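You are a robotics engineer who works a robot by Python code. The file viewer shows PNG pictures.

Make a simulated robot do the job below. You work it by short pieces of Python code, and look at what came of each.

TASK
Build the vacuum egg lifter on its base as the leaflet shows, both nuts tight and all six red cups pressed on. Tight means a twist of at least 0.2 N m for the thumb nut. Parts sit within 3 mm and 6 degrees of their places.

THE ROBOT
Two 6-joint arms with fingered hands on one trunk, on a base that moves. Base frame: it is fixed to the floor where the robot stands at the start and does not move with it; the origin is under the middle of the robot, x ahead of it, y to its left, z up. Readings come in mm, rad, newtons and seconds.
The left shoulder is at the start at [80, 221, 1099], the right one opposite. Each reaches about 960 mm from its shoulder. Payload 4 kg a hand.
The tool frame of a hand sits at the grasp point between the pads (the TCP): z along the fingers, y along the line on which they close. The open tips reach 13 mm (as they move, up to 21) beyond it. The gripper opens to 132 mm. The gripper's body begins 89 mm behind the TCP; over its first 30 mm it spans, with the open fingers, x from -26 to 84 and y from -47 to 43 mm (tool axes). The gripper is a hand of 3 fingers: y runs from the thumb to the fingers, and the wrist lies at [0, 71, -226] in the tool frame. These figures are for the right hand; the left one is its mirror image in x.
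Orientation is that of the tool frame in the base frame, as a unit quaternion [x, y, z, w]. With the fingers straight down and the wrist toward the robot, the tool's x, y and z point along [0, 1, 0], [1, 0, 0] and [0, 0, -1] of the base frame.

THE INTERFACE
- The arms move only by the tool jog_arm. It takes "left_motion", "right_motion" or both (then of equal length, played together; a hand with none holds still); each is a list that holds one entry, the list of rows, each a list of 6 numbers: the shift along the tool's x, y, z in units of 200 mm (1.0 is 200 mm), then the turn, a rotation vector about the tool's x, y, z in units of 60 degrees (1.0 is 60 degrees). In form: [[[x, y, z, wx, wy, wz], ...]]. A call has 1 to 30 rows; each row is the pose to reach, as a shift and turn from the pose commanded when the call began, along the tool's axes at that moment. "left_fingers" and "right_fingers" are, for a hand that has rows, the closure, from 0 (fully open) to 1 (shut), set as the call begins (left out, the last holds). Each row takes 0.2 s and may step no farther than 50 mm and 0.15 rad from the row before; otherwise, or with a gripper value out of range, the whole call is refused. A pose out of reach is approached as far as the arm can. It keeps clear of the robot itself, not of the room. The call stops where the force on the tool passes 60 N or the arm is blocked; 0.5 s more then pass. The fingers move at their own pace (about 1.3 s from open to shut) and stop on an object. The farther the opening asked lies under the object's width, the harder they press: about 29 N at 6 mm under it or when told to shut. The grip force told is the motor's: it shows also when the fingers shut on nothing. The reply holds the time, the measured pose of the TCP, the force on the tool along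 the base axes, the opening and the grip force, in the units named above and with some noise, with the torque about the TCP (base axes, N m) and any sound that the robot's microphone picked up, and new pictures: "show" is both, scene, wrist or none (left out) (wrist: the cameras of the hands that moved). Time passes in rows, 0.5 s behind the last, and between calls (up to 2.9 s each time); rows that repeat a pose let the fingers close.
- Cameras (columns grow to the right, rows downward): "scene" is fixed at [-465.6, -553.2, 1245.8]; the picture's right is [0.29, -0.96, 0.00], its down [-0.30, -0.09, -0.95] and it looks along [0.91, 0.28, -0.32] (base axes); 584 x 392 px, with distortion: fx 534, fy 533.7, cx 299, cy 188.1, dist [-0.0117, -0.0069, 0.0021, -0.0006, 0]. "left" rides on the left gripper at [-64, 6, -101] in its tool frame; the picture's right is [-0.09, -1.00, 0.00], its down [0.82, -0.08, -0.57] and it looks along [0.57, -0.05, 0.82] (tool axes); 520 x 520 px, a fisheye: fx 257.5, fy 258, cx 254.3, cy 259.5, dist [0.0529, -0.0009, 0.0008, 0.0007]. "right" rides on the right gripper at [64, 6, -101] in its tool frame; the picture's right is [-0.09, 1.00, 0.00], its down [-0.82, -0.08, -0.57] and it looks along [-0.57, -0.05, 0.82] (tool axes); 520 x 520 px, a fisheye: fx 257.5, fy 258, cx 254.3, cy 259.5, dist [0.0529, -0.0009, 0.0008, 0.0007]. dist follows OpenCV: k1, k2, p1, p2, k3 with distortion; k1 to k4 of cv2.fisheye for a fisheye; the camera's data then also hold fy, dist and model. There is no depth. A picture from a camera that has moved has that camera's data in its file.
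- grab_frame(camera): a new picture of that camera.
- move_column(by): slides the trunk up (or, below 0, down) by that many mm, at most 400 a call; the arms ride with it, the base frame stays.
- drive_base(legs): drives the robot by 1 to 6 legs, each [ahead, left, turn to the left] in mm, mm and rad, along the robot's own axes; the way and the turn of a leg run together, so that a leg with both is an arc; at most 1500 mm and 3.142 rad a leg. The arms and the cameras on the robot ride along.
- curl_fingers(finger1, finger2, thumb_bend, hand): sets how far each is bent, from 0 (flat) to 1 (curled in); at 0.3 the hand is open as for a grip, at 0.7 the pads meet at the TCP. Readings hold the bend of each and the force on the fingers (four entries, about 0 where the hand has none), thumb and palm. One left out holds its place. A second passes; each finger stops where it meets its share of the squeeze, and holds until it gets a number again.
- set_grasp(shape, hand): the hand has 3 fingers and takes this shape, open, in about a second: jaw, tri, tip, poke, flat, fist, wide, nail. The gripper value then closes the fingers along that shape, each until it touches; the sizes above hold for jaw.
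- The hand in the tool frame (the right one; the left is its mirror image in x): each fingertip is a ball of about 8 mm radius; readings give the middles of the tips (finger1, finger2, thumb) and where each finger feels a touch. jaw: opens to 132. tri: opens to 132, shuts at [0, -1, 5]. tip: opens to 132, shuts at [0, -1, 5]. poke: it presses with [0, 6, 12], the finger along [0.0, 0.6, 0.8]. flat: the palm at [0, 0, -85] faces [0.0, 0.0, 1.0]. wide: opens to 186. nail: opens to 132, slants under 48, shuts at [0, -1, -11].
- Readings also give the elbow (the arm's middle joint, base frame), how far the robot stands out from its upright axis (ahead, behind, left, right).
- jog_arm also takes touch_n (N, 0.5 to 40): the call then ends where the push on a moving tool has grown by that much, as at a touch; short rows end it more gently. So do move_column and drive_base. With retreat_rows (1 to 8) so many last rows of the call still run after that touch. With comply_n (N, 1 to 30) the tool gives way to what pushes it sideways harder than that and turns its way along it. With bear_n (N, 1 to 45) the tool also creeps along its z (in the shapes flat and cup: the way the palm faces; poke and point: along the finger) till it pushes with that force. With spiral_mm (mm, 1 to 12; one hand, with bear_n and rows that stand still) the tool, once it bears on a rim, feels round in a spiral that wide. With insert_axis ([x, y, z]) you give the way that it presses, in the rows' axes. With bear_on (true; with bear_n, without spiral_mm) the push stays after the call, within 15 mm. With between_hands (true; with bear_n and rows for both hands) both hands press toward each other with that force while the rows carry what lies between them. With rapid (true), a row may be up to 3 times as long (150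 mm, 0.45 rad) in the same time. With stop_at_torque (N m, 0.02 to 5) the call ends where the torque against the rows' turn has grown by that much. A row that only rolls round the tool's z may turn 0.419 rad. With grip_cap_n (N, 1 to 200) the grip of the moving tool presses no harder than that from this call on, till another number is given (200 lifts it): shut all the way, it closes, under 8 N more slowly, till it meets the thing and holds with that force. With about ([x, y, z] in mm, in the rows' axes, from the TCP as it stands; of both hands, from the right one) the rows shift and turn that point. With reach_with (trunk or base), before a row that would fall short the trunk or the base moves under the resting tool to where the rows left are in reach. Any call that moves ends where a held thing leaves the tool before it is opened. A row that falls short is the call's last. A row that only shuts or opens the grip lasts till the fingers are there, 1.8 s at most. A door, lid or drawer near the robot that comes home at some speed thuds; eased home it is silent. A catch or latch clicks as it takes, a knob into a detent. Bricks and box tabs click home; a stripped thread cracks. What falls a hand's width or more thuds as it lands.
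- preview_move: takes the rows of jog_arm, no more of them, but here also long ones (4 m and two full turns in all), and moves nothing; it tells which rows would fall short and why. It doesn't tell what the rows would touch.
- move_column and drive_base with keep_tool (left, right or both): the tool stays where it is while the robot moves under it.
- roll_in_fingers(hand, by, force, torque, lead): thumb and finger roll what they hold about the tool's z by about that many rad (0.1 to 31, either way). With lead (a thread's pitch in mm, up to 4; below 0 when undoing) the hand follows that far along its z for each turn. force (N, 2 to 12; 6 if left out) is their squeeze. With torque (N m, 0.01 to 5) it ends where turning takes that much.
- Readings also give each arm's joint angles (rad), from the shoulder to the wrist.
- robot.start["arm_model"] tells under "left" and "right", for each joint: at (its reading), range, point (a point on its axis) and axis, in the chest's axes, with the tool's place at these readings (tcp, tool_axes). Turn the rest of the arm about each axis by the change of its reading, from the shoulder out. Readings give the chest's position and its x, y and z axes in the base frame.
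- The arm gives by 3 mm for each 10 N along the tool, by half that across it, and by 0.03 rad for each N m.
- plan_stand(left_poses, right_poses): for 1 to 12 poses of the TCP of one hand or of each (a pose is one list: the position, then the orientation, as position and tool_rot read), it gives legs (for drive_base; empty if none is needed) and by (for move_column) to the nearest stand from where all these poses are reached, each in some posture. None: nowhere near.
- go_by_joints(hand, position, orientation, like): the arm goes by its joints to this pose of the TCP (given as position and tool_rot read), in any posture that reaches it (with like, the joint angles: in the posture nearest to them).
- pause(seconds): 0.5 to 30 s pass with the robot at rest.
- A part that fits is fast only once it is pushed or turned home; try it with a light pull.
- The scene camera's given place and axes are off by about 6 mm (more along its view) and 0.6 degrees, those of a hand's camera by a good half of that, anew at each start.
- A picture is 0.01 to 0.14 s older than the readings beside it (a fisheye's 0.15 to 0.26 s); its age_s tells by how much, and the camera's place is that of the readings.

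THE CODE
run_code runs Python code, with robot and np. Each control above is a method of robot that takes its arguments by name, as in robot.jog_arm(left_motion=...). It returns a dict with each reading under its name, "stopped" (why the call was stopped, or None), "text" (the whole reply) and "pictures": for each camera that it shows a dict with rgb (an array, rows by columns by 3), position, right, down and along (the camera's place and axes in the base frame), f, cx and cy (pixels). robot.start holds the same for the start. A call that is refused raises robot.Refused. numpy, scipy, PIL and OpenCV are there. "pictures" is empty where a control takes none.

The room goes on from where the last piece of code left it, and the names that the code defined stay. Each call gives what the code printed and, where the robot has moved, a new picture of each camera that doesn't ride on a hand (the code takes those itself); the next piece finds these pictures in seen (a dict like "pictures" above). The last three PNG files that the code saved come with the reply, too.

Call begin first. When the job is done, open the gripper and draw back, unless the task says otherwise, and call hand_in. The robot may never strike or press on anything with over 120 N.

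Request:
begin()

```text
The code runs in /workdir/runs/start0.
clock: 0.0
left_position: [532.5, 685.3, 710.2]
left_tool_rot: [0.686, 0.685, 0.248, -0.004]
left_wrist_force: [-0.2, -1.0, -0.5]
left_torque: [-0.01, 0.01, 0.0]
left_width: 131.8
left_gripper_force: 0.1
left_shape: jaw
left_bend: [0.3, 0.3, 0.3]
left_finger forces: [0.0, 0.0, 0.0, 0.0, 0.1, 0.0]
left_fingertips: [[-11.9, 74.1, 5.0], [11.9, 74.5, 5.3], [-0.1, -75.5, 3.5]]
left_joint angles: [0.716, 0.649, 0.0, 1.354, -0.531, -2.012, -0.82]
left_elbow: [273.0, 388.8, 826.6]
right_position: [237.0, -242.3, 1159.9]
right_tool_rot: [0.707, 0.707, -0.001, -0.001]
right_wrist_force: [0.1, -0.1, -0.3]
right_torque: [-0.01, -0.01, 0.02]
right_width: 131.8
right_gripper_force: 0.1
right_shape: jaw
right_bend: [0.3, 0.3, 0.3]
right_finger forces: [0.1, 0.0, 0.0, 0.1, 0.0, 0.1]
right_fingertips: [[11.7, 74.1, 4.8], [-11.9, 74.0, 5.0], [-0.3, -74.7, 2.9]]
right_joint angles: [0.101, 1.414, 0.0, 2.293, 0.068, 1.883, -0.058]
right_elbow: [454.9, -261.0, 1077.8]
trunk travel left (down, up): [-352.0, 488.0]
robot x, y, heading: [-0.2, -5.2, -0.002]
stands out: [616.0, 290.0, 706.0, 312.0]
chest position: [2.3, -0.0, 1099.5]
chest axes: [[1.0, 0.0, -0.0029], [0.0, 1.0, -0.0009], [0.0029, 0.0009, 1.0]]
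at 0 s; pictures: scene
```

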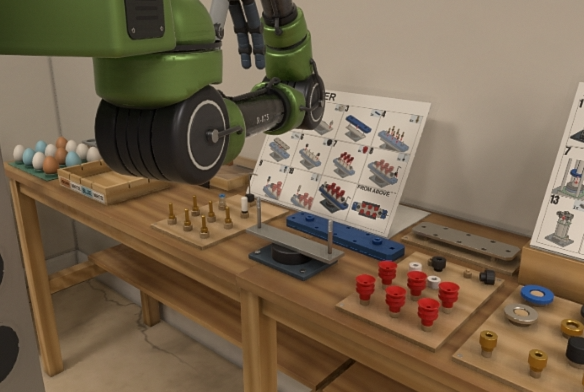

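```python
from PIL import Image
import cv2, json
print(robot.start.keys())
print(robot.start['arm_model'])
for c in ['scene','left','right']:
    r=robot.grab_frame(camera=c)
    p=r['pictures'][c]
    print({k:v for k,v in p.items() if k!='rgb'})
    Image.fromarray(p['rgb']).resize((p['rgb'].shape[1]*2,p['rgb'].shape[0]*2),Image.LANCZOS).save(c+'.png')
print(r.keys())
```

```text
dict_keys(['stopped', 'text', 'clock', 'left_position', 'left_tool_rot', 'left_wrist_force', 'left_torque', 'left_width', 'left_gripper_force', 'left_shape', 'left_bend', 'left_finger forces', 'left_fingertips', 'left_joint angles', 'left_elbow', 'right_position', 'right_tool_rot', 'right_wrist_force', 'right_torque', 'right_width', 'right_gripper_force', 'right_shape', 'right_bend', 'right_finger forces', 'right_fingertips', 'right_joint angles', 'right_elbow', 'trunk travel left (down, up)', 'robot x, y, heading', 'stands out', 'chest position', 'chest axes', 'pictures', 'arm_model'])
{'left': {'at': [0.71541, 0.64979, 0.0, 1.35368, -0.52971, -2.01236, -0.81961], 'range': [[-1.8675, 1.8675], [-1.15192, 2.16421], [0.0, 0.0], [0.03491, 2.56563], [-2.86234, 2.86234], [-2.00713, 2.00713], [-3.00197, 3.00197]], 'point': [[76.6, 219.7, 104.2], [76.8, 219.8, 0.6], [128.5, 264.5, -88.8], [271.7, 388.7, -274.3], [358.7, 464.3, -262.6], [517.8, 602.7, -164.5], [493.8, 624.1, -226.6]], 'axis': [[-0.0029, -0.0009, 1.0], [0.6559, -0.7548, 0.0012], [0.0, 0.0, 0.0], [0.6559, -0.7548, 0.0012], [-0.6841, -0.5951, -0.4218], [0.7273, -0.512, -0.4572], [0.3431, -0.3057, 0.8882]], 'slides': [False, False, False, False, False, False, False], 'tcp': [528.0, 685.2, -385.8], 'tool_axes': [[-0.0618, 0.9362, 0.3461], [0.9385, -0.0635, 0.3393], [0.3396, 0.3458, -0.8747]]}, 'right': {'at': [0.10193, 1.41319, 0.0, 2.29266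, 0.06859, 1.88304, -0.05707], 'range': [[-1.8675, 1.8675], [-1.15192, 2.16421], [0.0, 0.0], [0.03491, 2.56563], [-2.86234, 2.86234], [-2.00713, 2.00713], [-3.00197, 3.00197]], 'point': [[76.6, -221.9, 103.8], [76.8, -221.9, 0.2], [187.4, -233.1, -17.2], [451.3, -260.1, -20.2], [424.6, -257.5, 92.5], [300.4, -245.1, 288.7], [255.6, -245.0, 234.9]], 'axis': [[0.0029, 0.0009, -1.0], [-0.1017, -0.9948, -0.0012], [0.0, 0.0, 0.0], [-0.1017, -0.9948, -0.0012], [-0.5343, 0.0536, 0.8436], [-0.044, -0.9984, 0.0356], [-0.6392, 0.0007, -0.769]], 'slides': [False, False, False, False, False, False, False], 'tcp': [230.7, -244.8, 62.8], 'tool_axes': [[0.0001, 1.0, 0.0009], [1.0, -0.0001, 0.0046], [0.0046, 0.0009, -1.0]]}}
{'position': array([-465.6, -553.2, 1245.8]), 'right': array([ 0.294 , -0.9558,  0.    ]), 'down': array([-0.3025, -0.0931, -0.9486]), 'along': array([ 0.9067,  0.2789, -0.3165]), 'f': 534.0, 'cx': 299.0, 'cy': 188.1, 'fy': 533.7, 'dist': array([-0.0117, -0.0069,  0.0021, -0.0006,  0.    ]), 'model': 'radial', 'age_s': 0.115}
{'position': array([507.8, 591.1, 776.7]), 'right': array([-0.9306, -0.0246, -0.3654]), 'down': array([-0.3133,  0.5697,  0.7598]), 'along': array([ 0.1895,  0.8214, -0.5378]), 'f': 257.5, 'cx': 254.3, 'cy': 259.5, 'fy': 258.0, 'dist': array([ 0.0529, -0.0009,  0.0008,  0.0007]), 'model': 'fisheye', 'age_s': 0.213}
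{'position': array([ 243.5, -177.1, 1261.6]), 'right': array([ 0.9957, -0.0925, -0.001 ]), 'down': array([-0.0751, -0.8144,  0.5754]), 'along': array([-0.054 , -0.5728, -0.8179]), 'f': 257.5, 'cx': 254.3, 'cy': 259.5, 'fy': 258.0, 'dist': array([ 0.0529, -0.0009,  0.0008,  0.0007]), 'model': 'fisheye', 'age_s': 0.19}
dict_keys(['stopped', 'text', 'taken', 'pictures'])
at 0 s; pictures: scene.png, left.png, right.png
```

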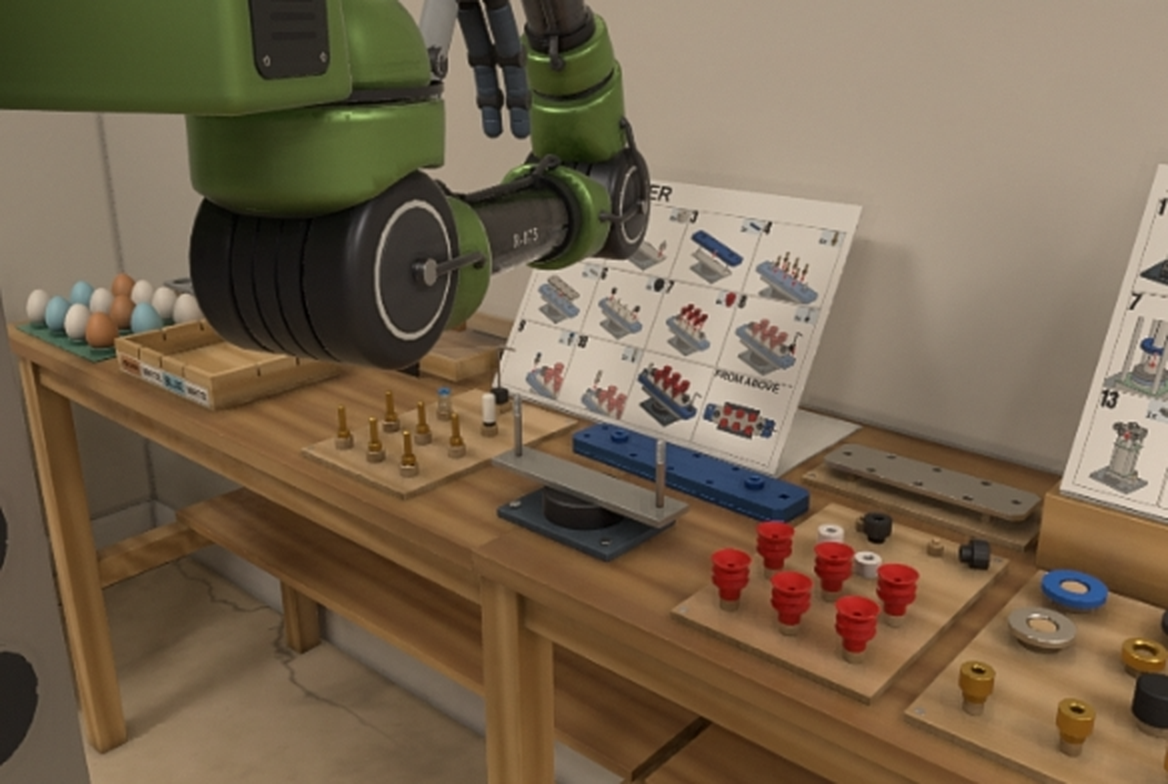

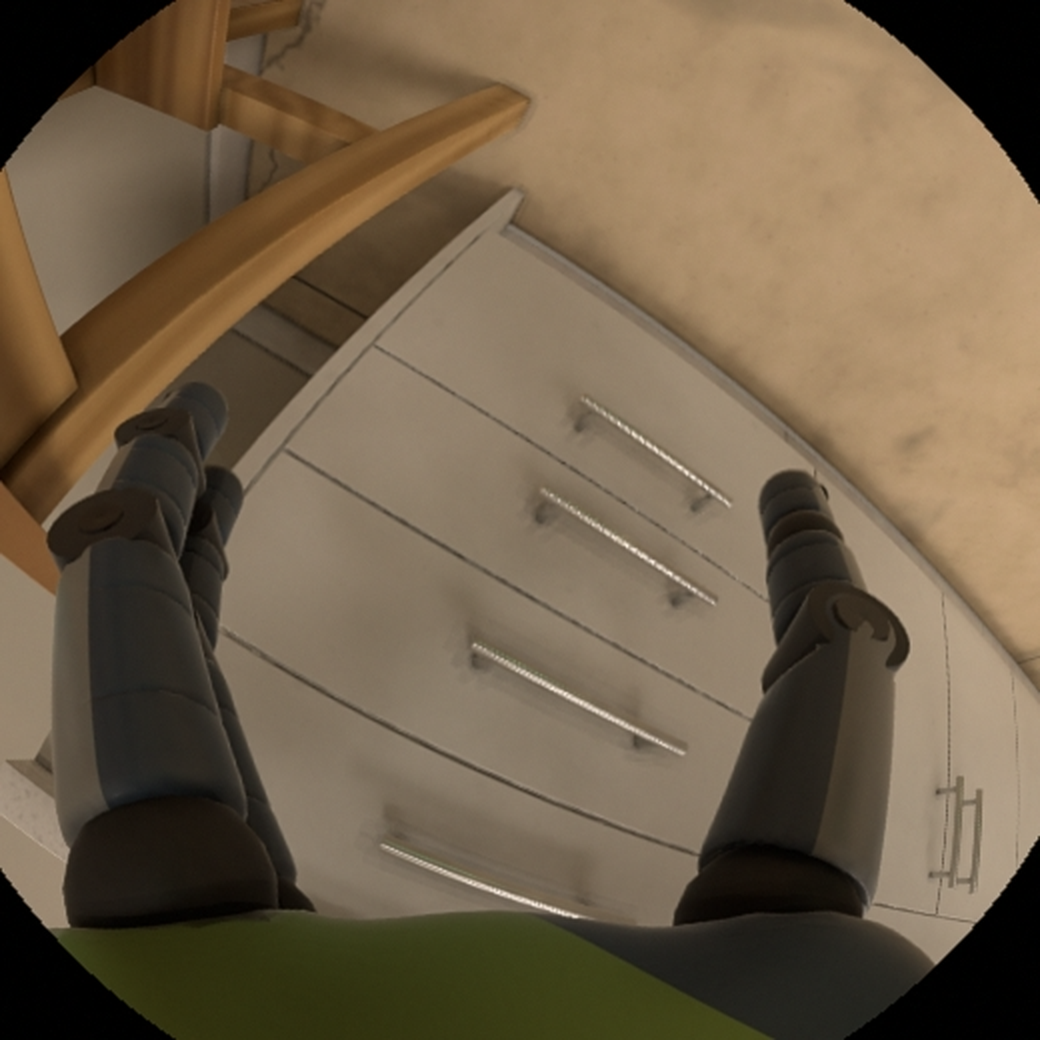

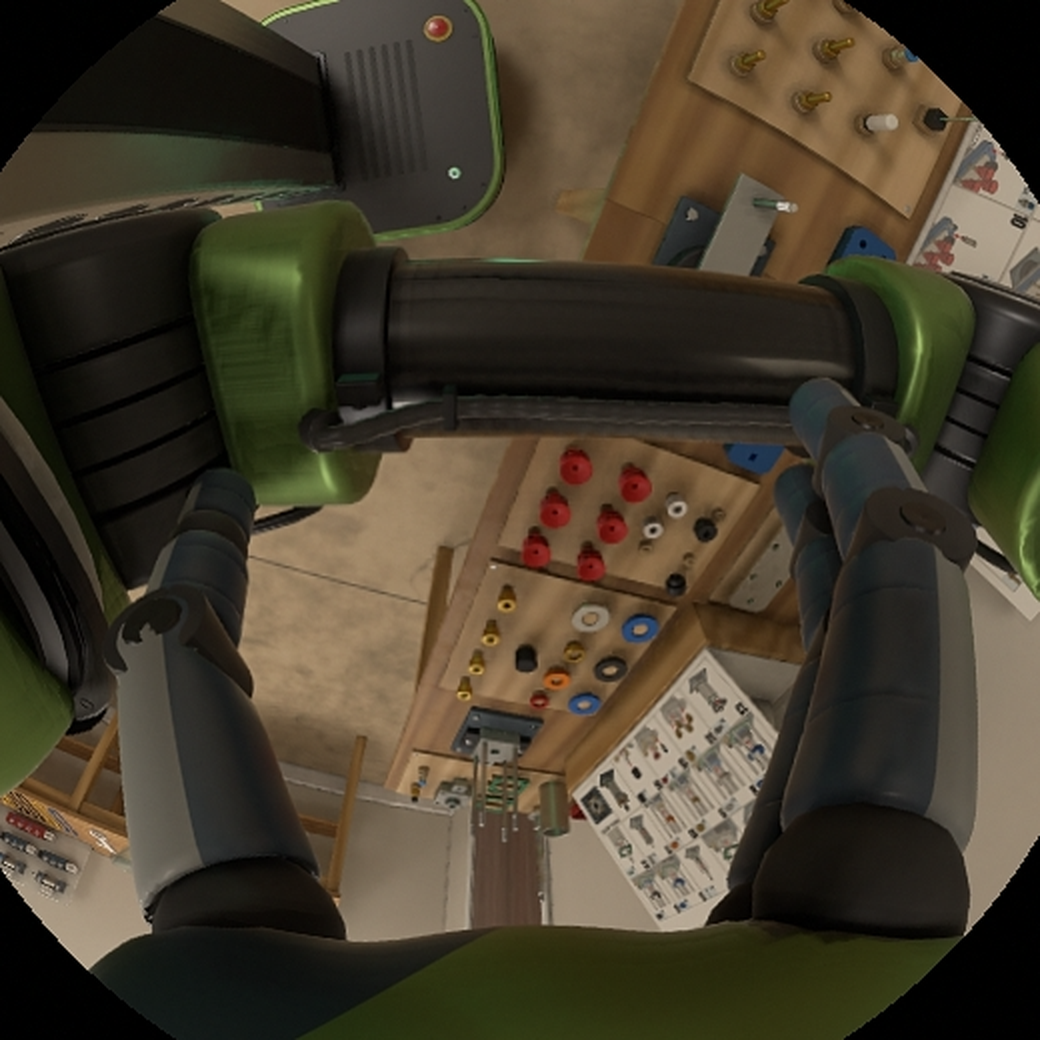

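```python
from scipy.spatial.transform import Rotation as Rot
np.set_printoptions(precision=2,suppress=True,linewidth=160)
def grab(c):
    return robot.grab_frame(camera=c)['pictures'][c]
def Kof(p): return np.array([[p['f'],0,p['cx']],[0,p['fy'],p['cy']],[0,0,1.]])
def Rof(p):
    M=np.array([p['right'],p['down'],p['along']]).T
    u,s,vt=np.linalg.svd(M); return u@vt
def ray(p,u,v):
    pt=np.array([[[u,v]]],float)
    if p['model']=='fisheye': n=cv2.fisheye.undistortPoints(pt,Kof(p),np.array(p['dist'],float))[0,0]
    else: n=cv2.undistortPoints(pt,Kof(p),np.array(p['dist'],float))[0,0]
    d=Rof(p)@np.array([n[0],n[1],1]); return np.array(p['position'],float),d/np.linalg.norm(d)
def proj(p,P):
    P=np.atleast_2d(np.array(P,float)); Q=(P-p['position'])@Rof(p)
    if p['model']=='fisheye':
        r=np.hypot(Q[:,0],Q[:,1])+1e-12; th=np.arctan2(r,Q[:,2]); k=p['dist']
        td=th*(1+k[0]*th**2+k[1]*th**4+k[2]*th**6+k[3]*th**8)
        return np.stack([p['f']*td*Q[:,0]/r+p['cx'],p['fy']*td*Q[:,1]/r+p['cy']],1)
    return cv2.projectPoints(Q.reshape(-1,1,3),np.zeros(3),np.zeros(3),Kof(p),np.array(p['dist'],float))[0][:,0]
def onz(p,u,v,z):
    o,d=ray(p,u,v); return o+d*(z-o[2])/d[2]
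def tri(*obs):
    A=np.zeros((3,3));b=np.zeros(3);rs=[]
    for p,u,v in obs:
        o,d=ray(p,u,v);M=np.eye(3)-np.outer(d,d);A+=M;b+=M@o;rs.append((o,M))
    X=np.linalg.solve(A,b); return X,[round(float(np.linalg.norm(M@(X-o))),1) for o,M in rs]
def save(p,name,s=2,box=None):
    im=Image.fromarray(p['rgb'] if isinstance(p,dict) else p)
    if box: im=im.crop(box)
    im.resize((int(im.width*s),int(im.height*s)),Image.LANCZOS).save(name+'.png')
S0=grab('scene');R0=grab('right');L0=grab('left')
def h2(a): return (a-0.5)/2
for n,a,b in [('cup1',(731,558),(575,466)),('cup3',(857,606),(536,550)),('cup6',(897,574),(591,565)),('stud',(517,398),(792,207)),('white',(489,397),(888,122)),('traycorner',(305,453),(0,0)),('tray c',(405,494),(690,80)),('tray2',(871,698),(490,562))]:
    print(n,tri((S0,h2(a[0]),h2(a[1])),(R0,h2(b[0]),h2(b[1]))))
save(S0,'a',4,(230,70,450,260))
```

```text
cup1 (array([ 286.17, -425.41,  838.39]), [7.1, 7.1])
cup3 (array([ 242.76, -526.2 ,  836.07]), [7.8, 7.8])
cup6 (array([ 301.59, -552.93,  835.53]), [7.3, 7.3])
stud (array([ 443.59, -187.37,  897.11]), [3.4, 3.4])
white (array([ 558.52, -107.61,  850.89]), [4.2, 4.2])
traycorner (array([  86.27, -115.35, 1035.4 ]), [86.9, 86.9])
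tray c (array([399.59, -84.27, 801.55]), [2.6, 2.6])
tray2 (array([ 185.52, -549.89,  807.46]), [2.1, 2.1])
at 0 s; pictures: a.png
```

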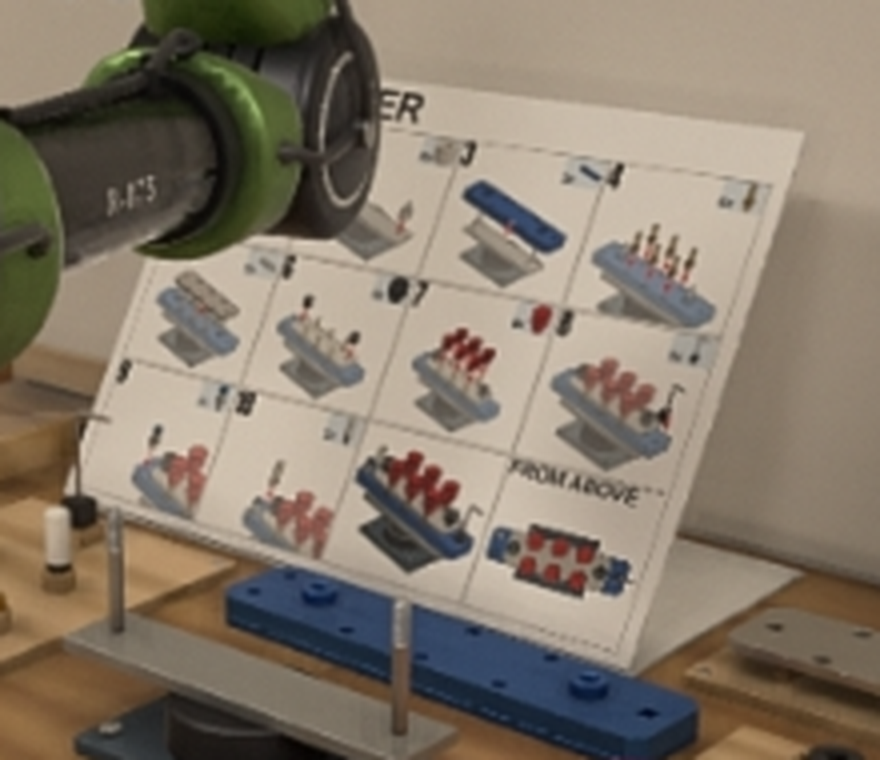

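```python
for n,a in [('bench left front corner',(8,326)),('joint front',(478,548)),('front right',(900,770)),('leaflet BL',(500,388)),('leaflet BR',(773,473)),('leaflet back',(862,428)),('wall',(1000,465)),('base c',(612,558)),('base c2',(497,513))]:
    print(n,onz(S0,h2(a[0]),h2(a[1]),795))
print('base front',[onz(R0,h2(a),h2(b),z) for a,b in [(502,150),(490,50)] for z in (200,300)])
AM=robot.start['arm_model']
def fk(hand,q,full=False):
    m=AM[hand];R=np.eye(3);t=np.zeros(3);pts=[];axs=[]
    for i in range(7):
        a=np.array(m['axis'][i]);p=np.array(m['point'][i])
        pts.append(R@p+t);axs.append(R@a)
        if np.linalg.norm(a)<.5: continue
        Ri=Rot.from_rotvec(a/np.linalg.norm(a)*(q[i]-m['at'][i])).as_matrix()
        t=t+R@(p-Ri@p);R=R@Ri
    P=R@np.array(m['tcp'])+t;T=R@np.array(m['tool_axes']).T
    return (P,T,np.array(pts),np.array(axs)) if full else (P,T)
def ik(hand,P,T,q0,it=60):
    q=np.array(q0,float);rg=np.array(AM[hand]['range'])
    for k in range(it):
        p,t,pts,axs=fk(hand,q,True)
        e=np.r_[(P-p)/300,Rot.from_matrix(T@t.T).as_rotvec()]
        if np.linalg.norm(e)<1e-4: break
        J=np.array([np.r_[np.cross(axs[i],p-pts[i])/300,axs[i]] for i in range(7)]).T
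        dq=J.T@np.linalg.solve(J@J.T+1e-3*np.eye(6),e)
        dq*=min(1,0.4/max(1e-9,abs(dq).max()))
        q=np.clip(q+dq,rg[:,0],rg[:,1])
    return q,np.linalg.norm(e)
def ikall(hand,P,T):
    sols=[]
    for q5 in (-2,0,2):
      for q6 in (-1,1):
        for q7 in (-2,0,2):
            q,e=ik(hand,P,T,[0,0.4,0,1.3,q5,q6,q7],40)
            if e<2e-3 and not any(abs(q-s).max()<0.1 for s in sols): sols.append(q)
    return sols
def down(yaw,tilt=0):
    # tool z down; tool y points along heading yaw (deg)
    a=np.radians(yaw);y=np.array([np.cos(a),np.sin(a),0]);z=np.array([0,0,-1.]);return np.array([np.cross(y,z),y,z]).T
for hand,sy in (('right',-1),('left',1)):
  for yaw in (0,45,90,135,180,225,270,315):
    s=ikall(hand,np.array([520,0,-550.]),down(yaw))
    print(hand,yaw,[list(np.round(x,2)) for x in s],[fk(hand,x,True)[2][3] for x in s][:1])
```

```text
bench left front corner [797.18 802.09 795.  ]
joint front [ 328.07 -195.58  795.  ]
front right [ 128.79 -570.67  795.  ]
leaflet BL [744.31 -47.83 795.  ]
leaflet BR [ 574.38 -425.06  795.  ]
leaflet back [ 735.86 -505.42  795.  ]
wall [ 667.59 -654.73  795.  ]
base c [ 345.41 -316.24  795.  ]
base c2 [ 400.02 -184.55  795.  ]
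base front [array([237.71, -85.6 , 200.  ]), array([238.26, -94.22, 300.  ]), array([234.53, 109.25, 200.  ]), array([235.38,  82.28, 300.  ])]
right 0 [] []
right 45 [] []
right 90 [] []
right 135 [[np.float64(-0.61), np.float64(0.26), np.float64(0.0), np.float64(1.5), np.float64(-0.68), np.float64(-1.6), np.float64(-1.83)], [np.float64(-0.61), np.float64(0.26), np.float64(0.0), np.float64(1.5), np.float64(2.46), np.float64(1.6), np.float64(1.31)]] [array([ 188.09, -145.24, -351.76])]
right 180 [[np.float64(-0.54), np.float64(0.14), np.float64(0.0), np.float64(1.66), np.float64(-0.36), np.float64(-1.2), np.float64(-2.58)], [np.float64(-0.54), np.float64(0.14), np.float64(0.0), np.float64(1.66), np.float64(2.78), np.float64(1.2), np.float64(0.57)]] [array([ 155.95, -174.99, -365.41])]
right 225 [[np.float64(-0.41), np.float64(0.13), np.float64(0.0), np.float64(1.67), np.float64(0.26), np.float64(-1.15), np.float64(2.74)]] [array([ 157.16, -186.87, -366.47])]
right 270 [[np.float64(-0.33), np.float64(0.24), np.float64(0.0), np.float64(1.53), np.float64(0.66), np.float64(-1.52), np.float64(1.95)], [np.float64(-0.33), np.float64(0.24), np.float64(0.0), np.float64(1.53), np.float64(-2.49), np.float64(1.52), np.float64(-1.19)]] [array([ 195.66, -181.36, -355.27])]
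right 315 [[np.float64(-0.34), np.float64(0.39), np.float64(0.0), np.float64(1.31), np.float64(0.68), np.float64(-1.96), np.float64(1.3)], [np.float64(-0.34), np.float64(0.39), np.float64(0.0), np.float64(1.31), np.float64(-2.47), np.float64(1.96), np.float64(-1.84)]] [array([ 245.16, -163.24, -331.99])]
left 0 [] []
left 45 [[np.float64(-0.33), np.float64(0.39), np.float64(0.0), np.float64(1.31), np.float64(0.68), np.float64(-1.96), np.float64(1.3)], [np.float64(-0.33), np.float64(0.39), np.float64(0.0), np.float64(1.31), np.float64(-2.46), np.float64(1.96), np.float64(-1.84)]] [array([ 244.84,  162.44, -331.91])]
left 90 [[np.float64(-0.33), np.float64(0.23), np.float64(0.0), np.float64(1.53), np.float64(0.66), np.float64(-1.52), np.float64(1.95)], [np.float64(-0.33), np.float64(0.23), np.float64(0.0), np.float64(1.53), np.float64(-2.48), np.float64(1.52), np.float64(-1.19)]] [array([ 195.27,  180.53, -355.08])]
left 135 [[np.float64(-0.41), np.float64(0.13), np.float64(0.0), np.float64(1.67), np.float64(0.26), np.float64(-1.15), np.float64(2.74)]] [array([ 156.64,  186.05, -366.24])]
left 180 [[np.float64(-0.54), np.float64(0.14), np.float64(0.0), np.float64(1.66), np.float64(-0.36), np.float64(-1.2), np.float64(-2.58)], [np.float64(-0.54), np.float64(0.14), np.float64(0.0), np.float64(1.66), np.float64(2.78), np.float64(1.2), np.float64(0.56)]] [array([ 155.36,  174.31, -365.25])]
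left 225 [[np.float64(-0.6), np.float64(0.26), np.float64(0.0), np.float64(1.5), np.float64(-0.68), np.float64(-1.6), np.float64(-1.83)], [np.float64(-0.6), np.float64(0.26), np.float64(0.0), np.float64(1.5), np.float64(2.46), np.float64(1.6), np.float64(1.31)]] [array([ 187.54,  144.65, -351.79])]
left 270 [] []
left 315 [] []
at 0 s; pictures: none, as the robot has not moved
```

```python
r=robot.move_column(by=360)
print(r['text'])
save(grab('left'),'left');save(grab('right'),'right')
```

```text
clock: 1.1
left_position: [532.4, 687.0, 729.7]
left_tool_rot: [0.686, 0.685, 0.246, -0.004]
left_wrist_force: [0.0, -0.6, -0.5]
left_torque: [-0.02, 0.0, -0.01]
left_width: 131.8
left_gripper_force: 0.1
left_shape: jaw
left_bend: [0.3, 0.3, 0.3]
left_finger forces: [0.1, 0.0, 0.1, 0.0, 0.0, 0.0]
left_fingertips: [[-11.9, 74.1, 5.0], [11.9, 74.5, 5.3], [-0.1, -75.5, 3.5]]
left_joint angles: [0.716, 0.654, 0.0, 1.358, -0.532, -2.019, -0.826]
left_elbow: [275.5, 390.3, 842.2]
right_position: [238.5, -243.0, 1182.9]
right_tool_rot: [0.707, 0.707, -0.002, -0.001]
right_wrist_force: [0.3, -0.5, 0.1]
right_torque: [0.0, 0.04, 0.0]
right_width: 131.8
right_gripper_force: 0.0
right_shape: jaw
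right_bend: [0.3, 0.3, 0.3]
right_finger forces: [0.1, 0.1, 0.1, 0.0, 0.0, 0.0]
right_fingertips: [[11.7, 74.1, 4.8], [-11.9, 74.0, 5.0], [-0.3, -74.7, 2.9]]
right_joint angles: [0.101, 1.421, 0.0, 2.285, 0.07, 1.883, -0.056]
right_elbow: [457.6, -258.0, 1096.5]
right hand out of reach, approached as far as the arm can: row 1 (row 1: the arm would meet the robot's body; short by 313.0 mm and 0.0 rad)
trunk travel left (down, up): [-370.0, 470.0]
robot x, y, heading: [-0.2, -5.2, -0.002]
stands out: [616.0, 290.0, 706.0, 312.0]
chest position: [3.1, 0.3, 1117.2]
chest axes: [[1.0, 0.0, -0.0038], [0.0, 1.0, -0.0011], [0.0038, 0.0011, 1.0]]
stops so far: 1
stopped: the arm was blocked (arm near the robot's body); the commanded pose is now the measured one
at 1 s; pictures: scene, left.png, right.png
```

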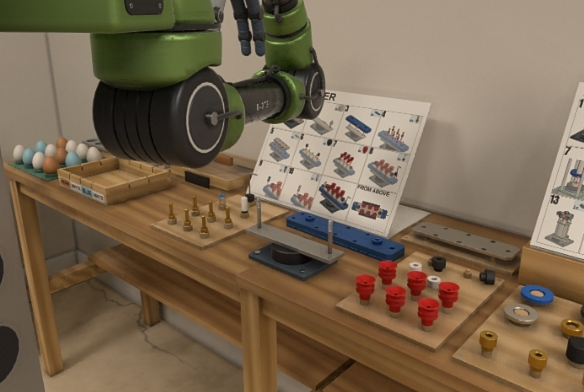

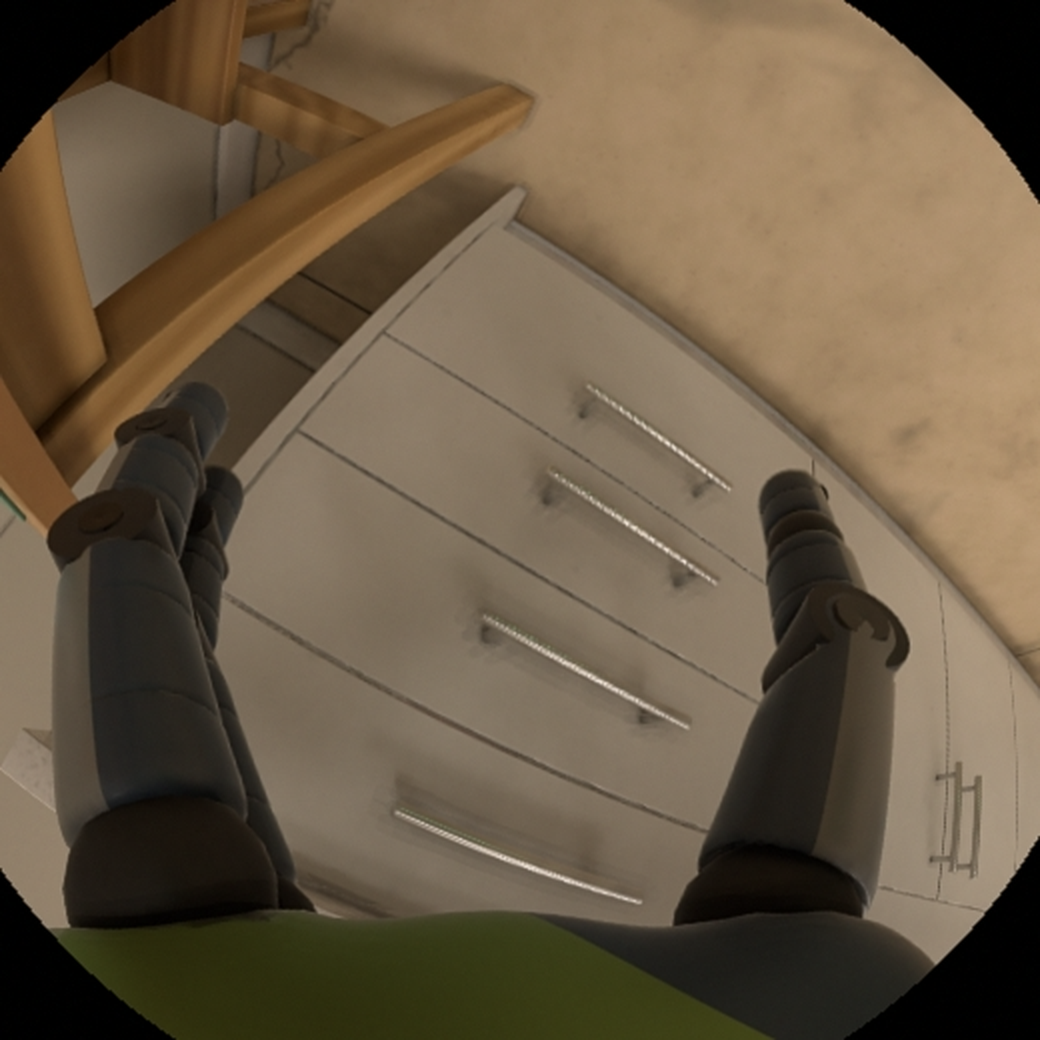

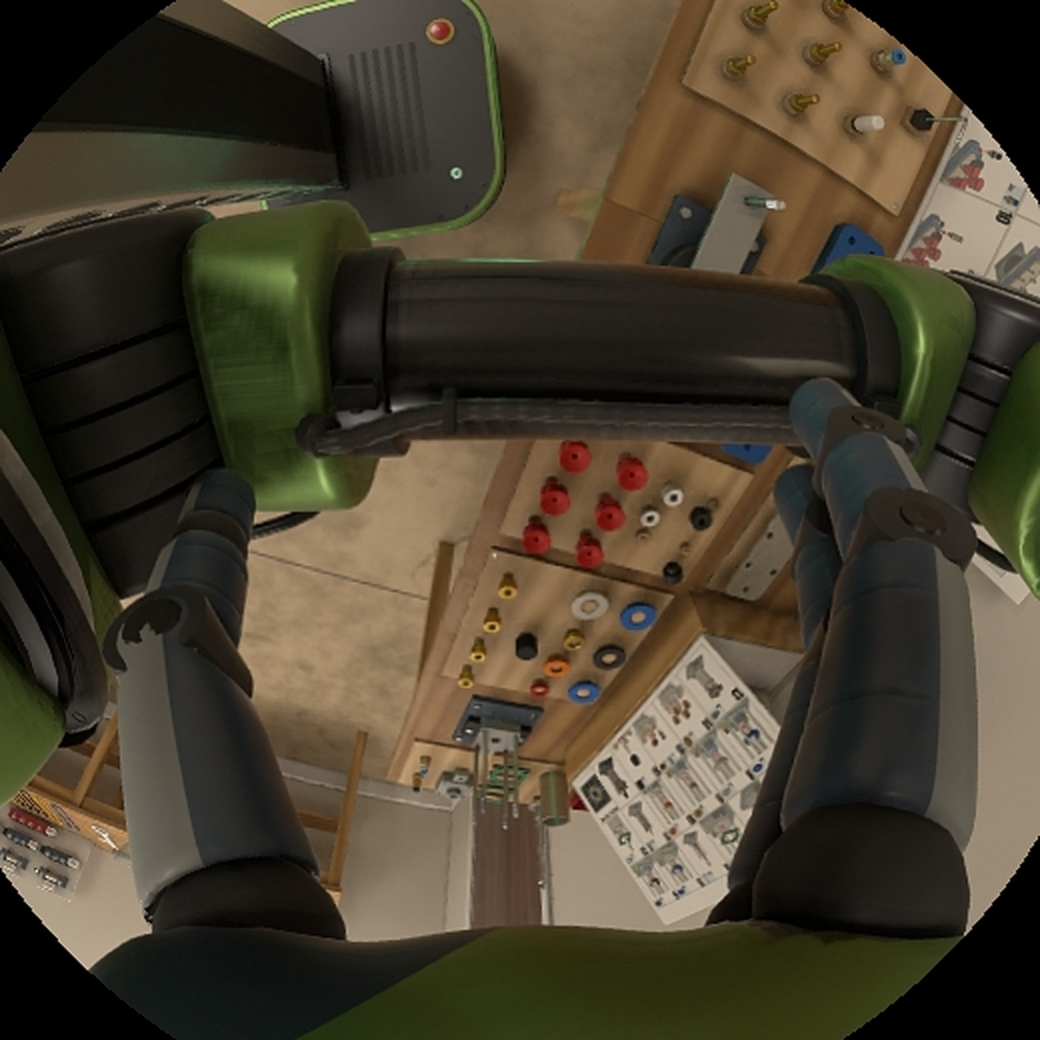

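```python
ST=dict(r)
def upd(r):
    ST.update({k:v for k,v in r.items() if k not in('pictures',)}); return r
def pose(h): return np.array(ST[h+'_position'],float),Rot.from_quat(ST[h+'_tool_rot']).as_matrix()
def Q(h): return np.array(ST[h+'_joint angles'],float)
def chest(): return np.array(ST['chest position'],float),np.array(ST['chest axes'],float).T
def fkw(h,q):
    c,C=chest();P,T=fk(h,q);return c+C@P,C@T
def rows_for(h,poses):
    P0,T0=pose(h)
    return [list(np.r_[T0.T@(P-P0)/200,Rot.from_matrix(T0.T@T).as_rotvec()/np.radians(60)].astype(float)) for P,T in poses]
def extra(r):
    keys=('clock','left_','right_','trunk travel','robot x','stands out','chest','stops so far')
    return [l for l in r['text'].split('\n') if not l.startswith(keys)]
def brief(h,r=None):
    P,T=pose(h)
    print(h,'P',P,'z',T[:,2],'y',T[:,1],'F',ST[h+'_wrist_force'],'w',ST[h+'_width'],'q',Q(h), extra(r) if r else '')
q0=Q('right');q1=q0.copy();q1[3]=1.9;q1[5]=0.6;q1[1]=1.2
ps=[fkw('right',q0+(q1-q0)*t) for t in np.linspace(0,1,21)[1:]]
print(fkw('right',q0)[0],pose('right')[0]);print(np.array([p for p,t in ps])[::3])
print(robot.preview_move(right_motion=[rows_for('right',ps)])['text'])
```

```text
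[ 234.18 -244.65 1182.31] [ 238.5 -243.  1182.9]
[[ 222.44 -244.12 1190.21]
 [ 193.25 -242.81 1223.47]
 [ 176.41 -242.2  1268.73]
 [ 175.26 -242.57 1322.04]
 [ 191.94 -244.14 1378.61]
 [ 227.16 -246.99 1433.19]
 [ 280.13 -251.04 1480.52]]
right hand would fall short: row 1, 2, 3, 4, 5, 6, 7, 8, 9, 10, 11, 12, 13, 14, 15, 16 (row 1: the arm would meet the robot's body; short by 18.0 mm and 0.087 rad; another posture of the arm reaches the last pose; with reach_with the robot looks for a place from which the rows are in reach)
right fingertips at the last pose, as now bent (base frame): [[272.0, -237.0, 1425.0], [270.0, -261.0, 1424.0], [317.0, -257.0, 1566.0]]
at 1 s; pictures: scene
```

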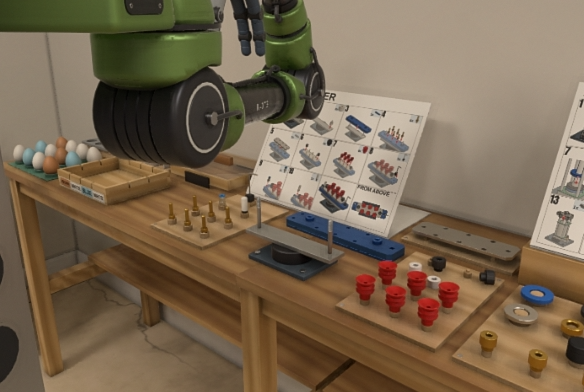

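```python
def jpath(h,q1,n):
    q0=Q(h);P0,T0=pose(h);Pm,Tm=fkw(h,q0)
    out=[]
    for t in np.linspace(0,1,n+1)[1:]:
        P,T=fkw(h,q0+(np.array(q1)-q0)*t);out.append((P+(P0-Pm),T@Tm.T@T0))
    return out
q1=Q('right');q1[3]=1.6;q1[5]=1.7
ps=jpath('right',q1,12);print(np.array([p for p,t in ps])[::2])
print(robot.preview_move(right_motion=[rows_for('right',ps)])['text'])
```

```text
[[ 240.25 -243.34 1196.65]
 [ 246.43 -244.27 1224.44]
 [ 256.27 -245.56 1252.21]
 [ 269.88 -247.23 1279.44]
 [ 287.29 -249.26 1305.62]
 [ 308.42 -251.66 1330.18]]
every row is in reach
right fingertips at the last pose, as now bent (base frame): [[362.0, -239.0, 1282.0], [361.0, -263.0, 1281.0], [266.0, -256.0, 1396.0]]
at 1 s; pictures: scene
```

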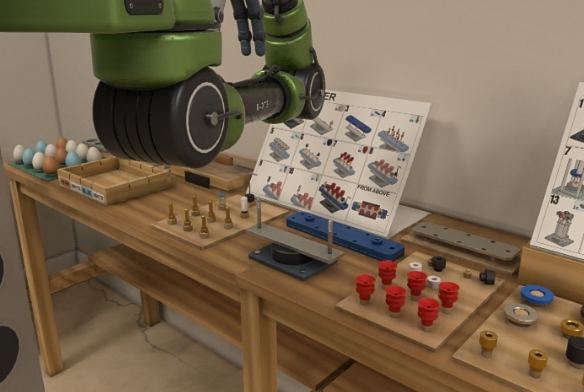

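```python
def jog(h,poses,fingers=None,**kw):
    a={h+'_motion':[rows_for(h,poses)]}
    if fingers is not None: a[h+'_fingers']=fingers
    a.update(kw); return upd(robot.jog_arm(**a))
r=jog('right',ps);brief('right',r)
if not r['stopped']:
    r=upd(robot.move_column(by=300));brief('right',r);brief('left');print(ST['chest position'])
save(grab('left'),'left');save(grab('right'),'right')
```

```text
right P [ 318.1 -251.6 1340.7] z [-0.76  0.06 -0.64] y [ 0.65  0.03 -0.76] F [-0.3, -0.6, 0.5] w 131.8 q [ 0.1   1.42  0.    1.61  0.07  1.69 -0.06] ["right joints allow a turn about the tool's z of: [1.396, -1.222]"]
right P [ 320.2 -251.3 1641.2] z [-0.76  0.06 -0.64] y [ 0.65  0.03 -0.76] F [0.3, 0.0, -0.5] w 131.8 q [ 0.1   1.42  0.    1.61  0.07  1.69 -0.06] []
left P [ 532.6  686.2 1030. ] z [ 0.33  0.34 -0.88] y [ 0.94 -0.06  0.33] F [-0.2, 0.0, 0.3] w 131.8 q [ 0.72  0.65  0.    1.36 -0.53 -2.02 -0.83] 
[5.2, 1.0, 1417.7]
at 8 s; pictures: scene, left.png, right.png
```

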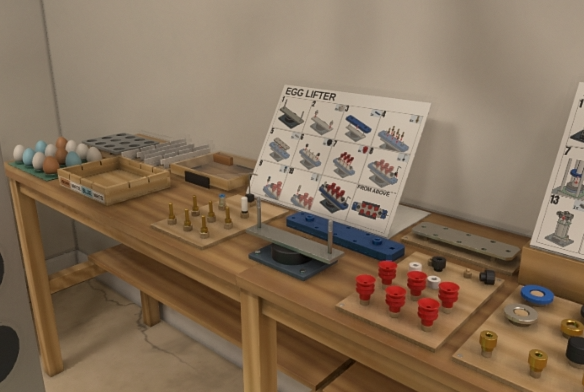

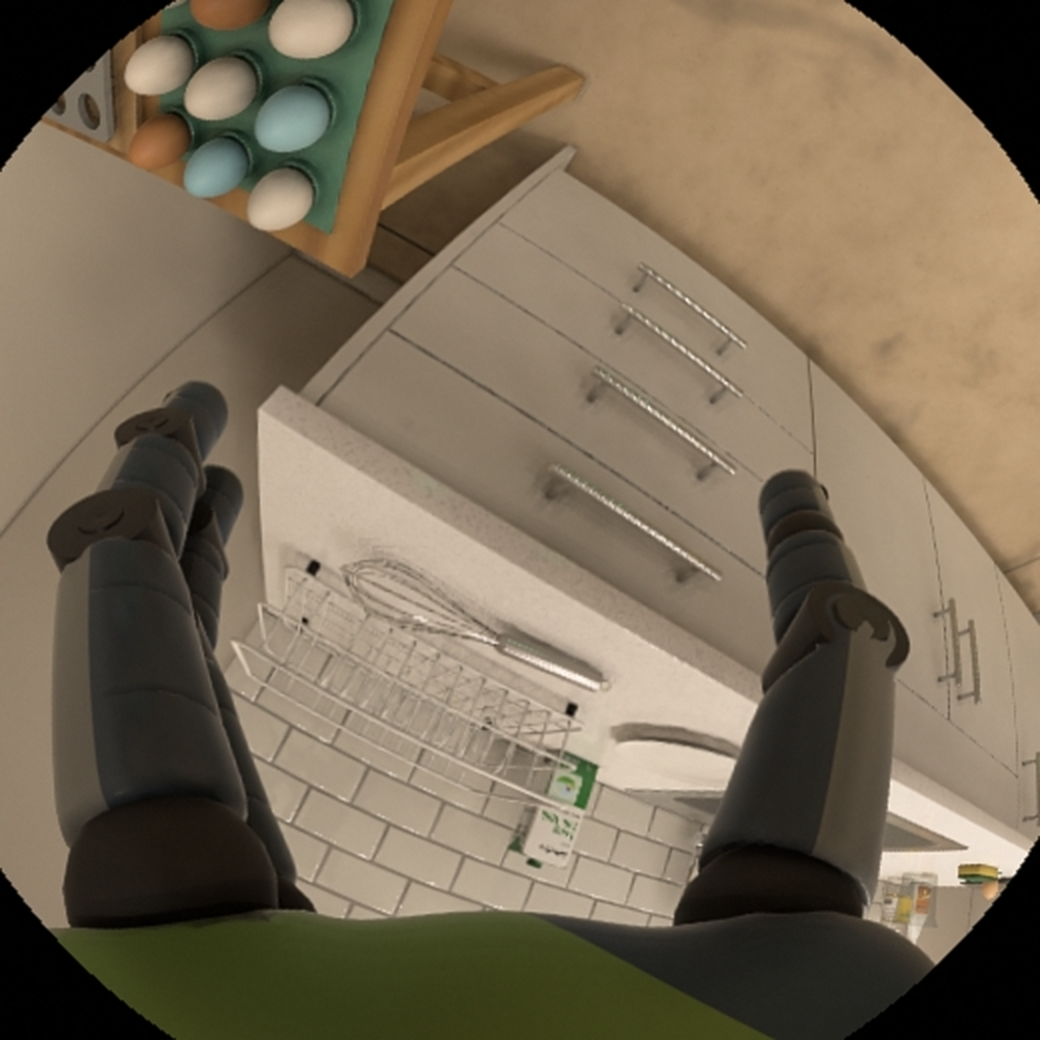

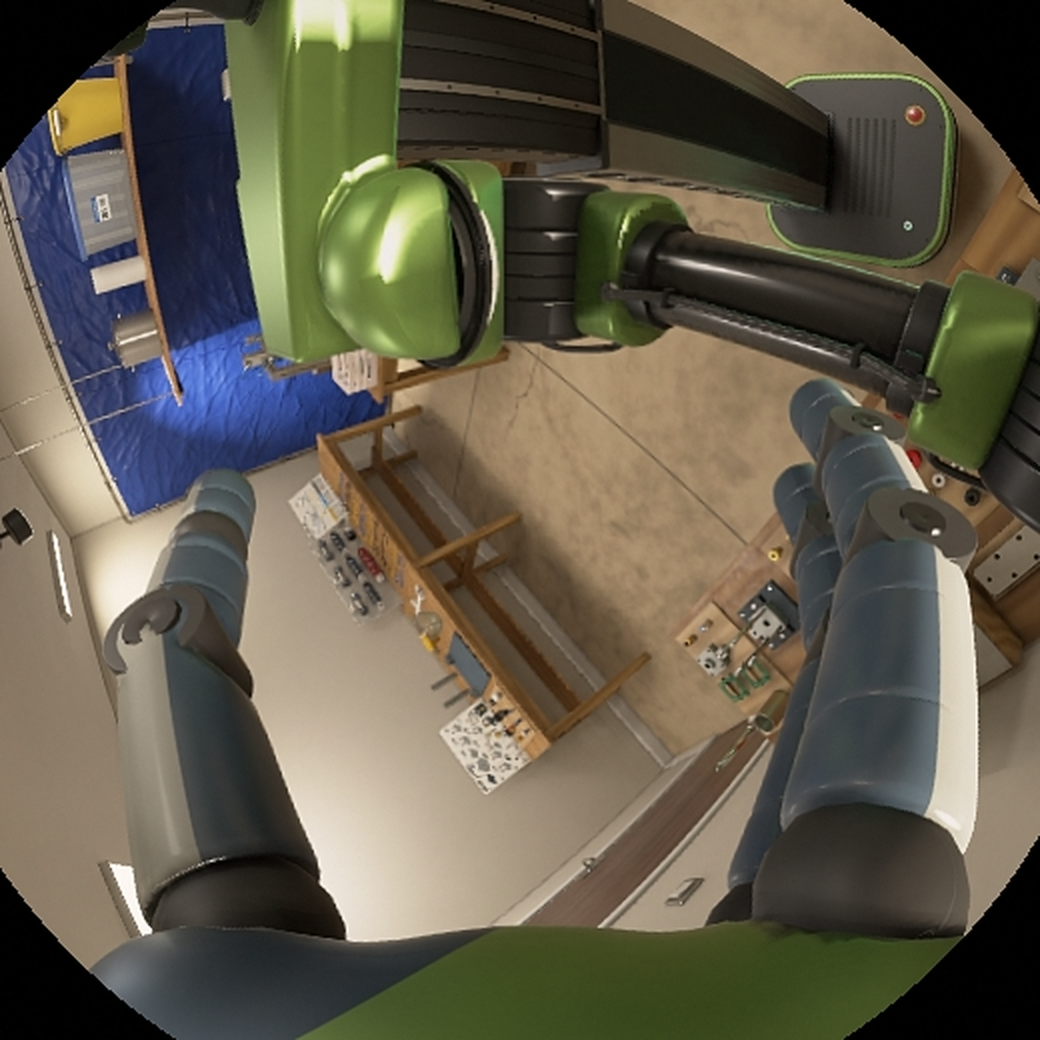

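```python
r=upd(robot.drive_base(legs=[[-45,-50,0],[0,0,-0.438]]))
print(extra(r),ST['robot x, y, heading'],ST['stands out'],ST['chest position']);brief('left');brief('right')
save(grab('left'),'left')
```

```text
[] [-39.7, -47.3, -0.427] [616.0, 290.0, 705.0, 310.0] [-40.8, -50.7, 1416.6]
left P [ 724.   355.9 1029.9] z [ 0.44  0.18 -0.88] y [ 0.83 -0.45  0.33] F [0.6, 0.1, 0.7] w 131.8 q [ 0.72  0.65  0.    1.36 -0.53 -2.02 -0.83] 
right P [ 141.4 -410.3 1640.6] z [-0.67  0.37 -0.64] y [ 0.6  -0.24 -0.76] F [-0.1, -1.9, -0.4] w 131.8 q [ 0.1   1.42  0.    1.6   0.07  1.69 -0.06]
at 11 s; pictures: scene, left.png
```

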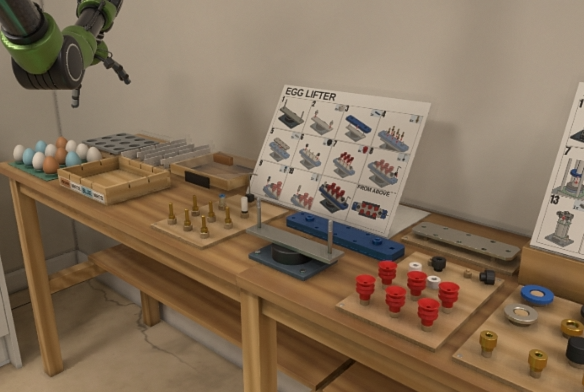

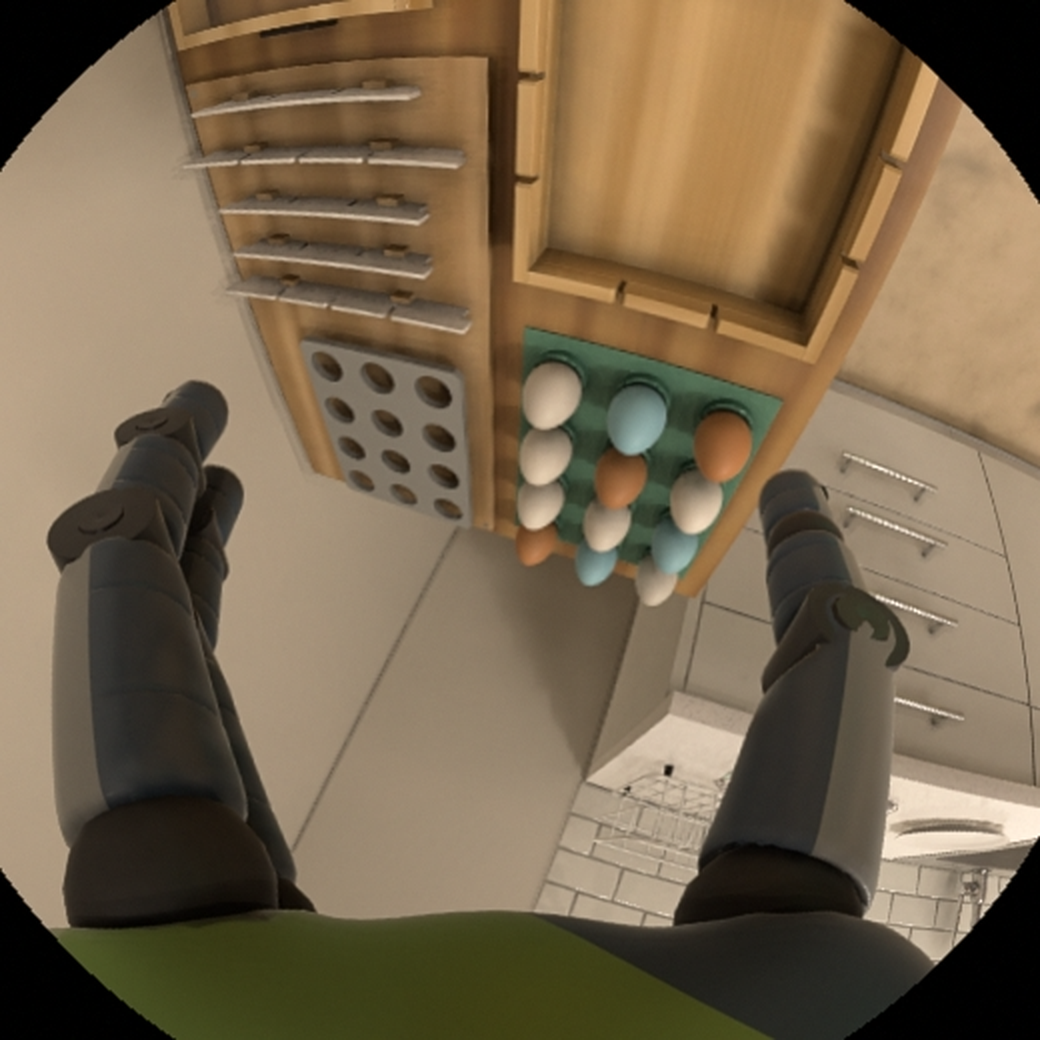

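```python
RB=Rot.from_euler('z',-25.0,degrees=True).as_matrix()   # bench -> base
def pose(h): return RB.T@np.array(ST[h+'_position'],float),RB.T@Rot.from_quat(ST[h+'_tool_rot']).as_matrix()
def chest(): return RB.T@np.array(ST['chest position'],float),RB.T@np.array(ST['chest axes'],float).T
def tob(p):
    p=dict(p)
    for k in('position','right','down','along'): p[k]=RB.T@np.array(p[k],float)
    return p
def grab(c):
    p=tob(robot.grab_frame(camera=c)['pictures'][c])
    if c!='scene': p['pose']=pose(c)
    return p
def ikw(h,P,T,q0=None):
    c,C=chest()
    if q0 is None: return ikall(h,C.T@(np.array(P,float)-c),C.T@T)
    return ik(h,C.T@(np.array(P,float)-c),C.T@T,q0)
def frame(z,x=None,y=None):
    z=np.array(z,float);z/=np.linalg.norm(z)
    if x is not None:
        x=np.array(x,float);x-=z*(x@z);x/=np.linalg.norm(x);y=np.cross(z,x)
    else:
        y=np.array(y,float);y-=z*(y@z);y/=np.linalg.norm(y);x=np.cross(y,z)
    return np.array([x,y,z]).T
def goj(h,P,T,like=None):
    a=dict(hand=h,position=list(map(float,RB@np.array(P,float))),orientation=list(map(float,Rot.from_matrix(RB@T).as_quat())))
    if like is not None: a['like']=list(map(float,like))
    return upd(robot.go_by_joints(**a))
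print(chest())
Tv=frame([1,0,-0.15],x=[0,0,1])
for P in ([520,-50,1080],[600,-40,1000],[600,170,1000]):
    print(P,np.array(ikw('right',P,Tv)))
S1=grab('scene')
for n,a in [('BL',(500,388)),('BR',(773,473))]: print(n,onz(S1,h2(a[0]),h2(a[1]),797))
o,d=ray(S1,431,102); print(o+d*(-140-o[1])/d[1])
```

```text
(array([ -15.55,  -63.19, 1416.6 ]), array([[ 1.  , -0.01,  0.  ],
       [ 0.01,  1.  ,  0.  ],
       [-0.  , -0.  ,  1.  ]]))
[520, -50, 1080] [[-0.6  -0.24  0.    2.13  0.22 -0.44  1.46]]
[600, -40, 1000] [[-0.5  -0.06  0.    1.73 -2.37  0.28 -2.25]
 [-0.49 -0.06  0.    1.73  0.77 -0.29  0.9 ]]
[600, 170, 1000] [[-0.88  0.32  0.    1.25 -1.02 -0.21  2.7 ]
 [-0.87  0.32  0.    1.25  2.12  0.21 -0.44]]
BL [690.87 266.91 797.  ]
BR [ 696.26 -144.96  797.  ]
[ 853.59 -140.   1058.82]
at 11 s; pictures: none, as the robot has not moved
```

```python
Tv=frame([1,0,-0.3],x=[0,0,1])
s=ikw('right',[580,40,1060],Tv);print(s)
try:
    r=goj('right',[580,40,1060],Tv,like=[-0.6,0,0,1.8,0.2,-0.5,1.5]);brief('right',r)
    p=grab('right');save(p,'right')
except robot.Refused as e: print(e)
```

```text
[array([-0.69,  0.05,  0.  ,  1.86,  0.03, -0.57,  1.73])]
right P [ 579.86   39.68 1060.2 ] z [ 0.96 -0.01 -0.29] y [-0.01 -1.   -0.  ] F [-0.6, -0.5, -0.3] w 131.8 q [-0.69  0.05  0.    1.87  0.02 -0.57  1.74] []
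at 16 s; pictures: scene, right.png
```

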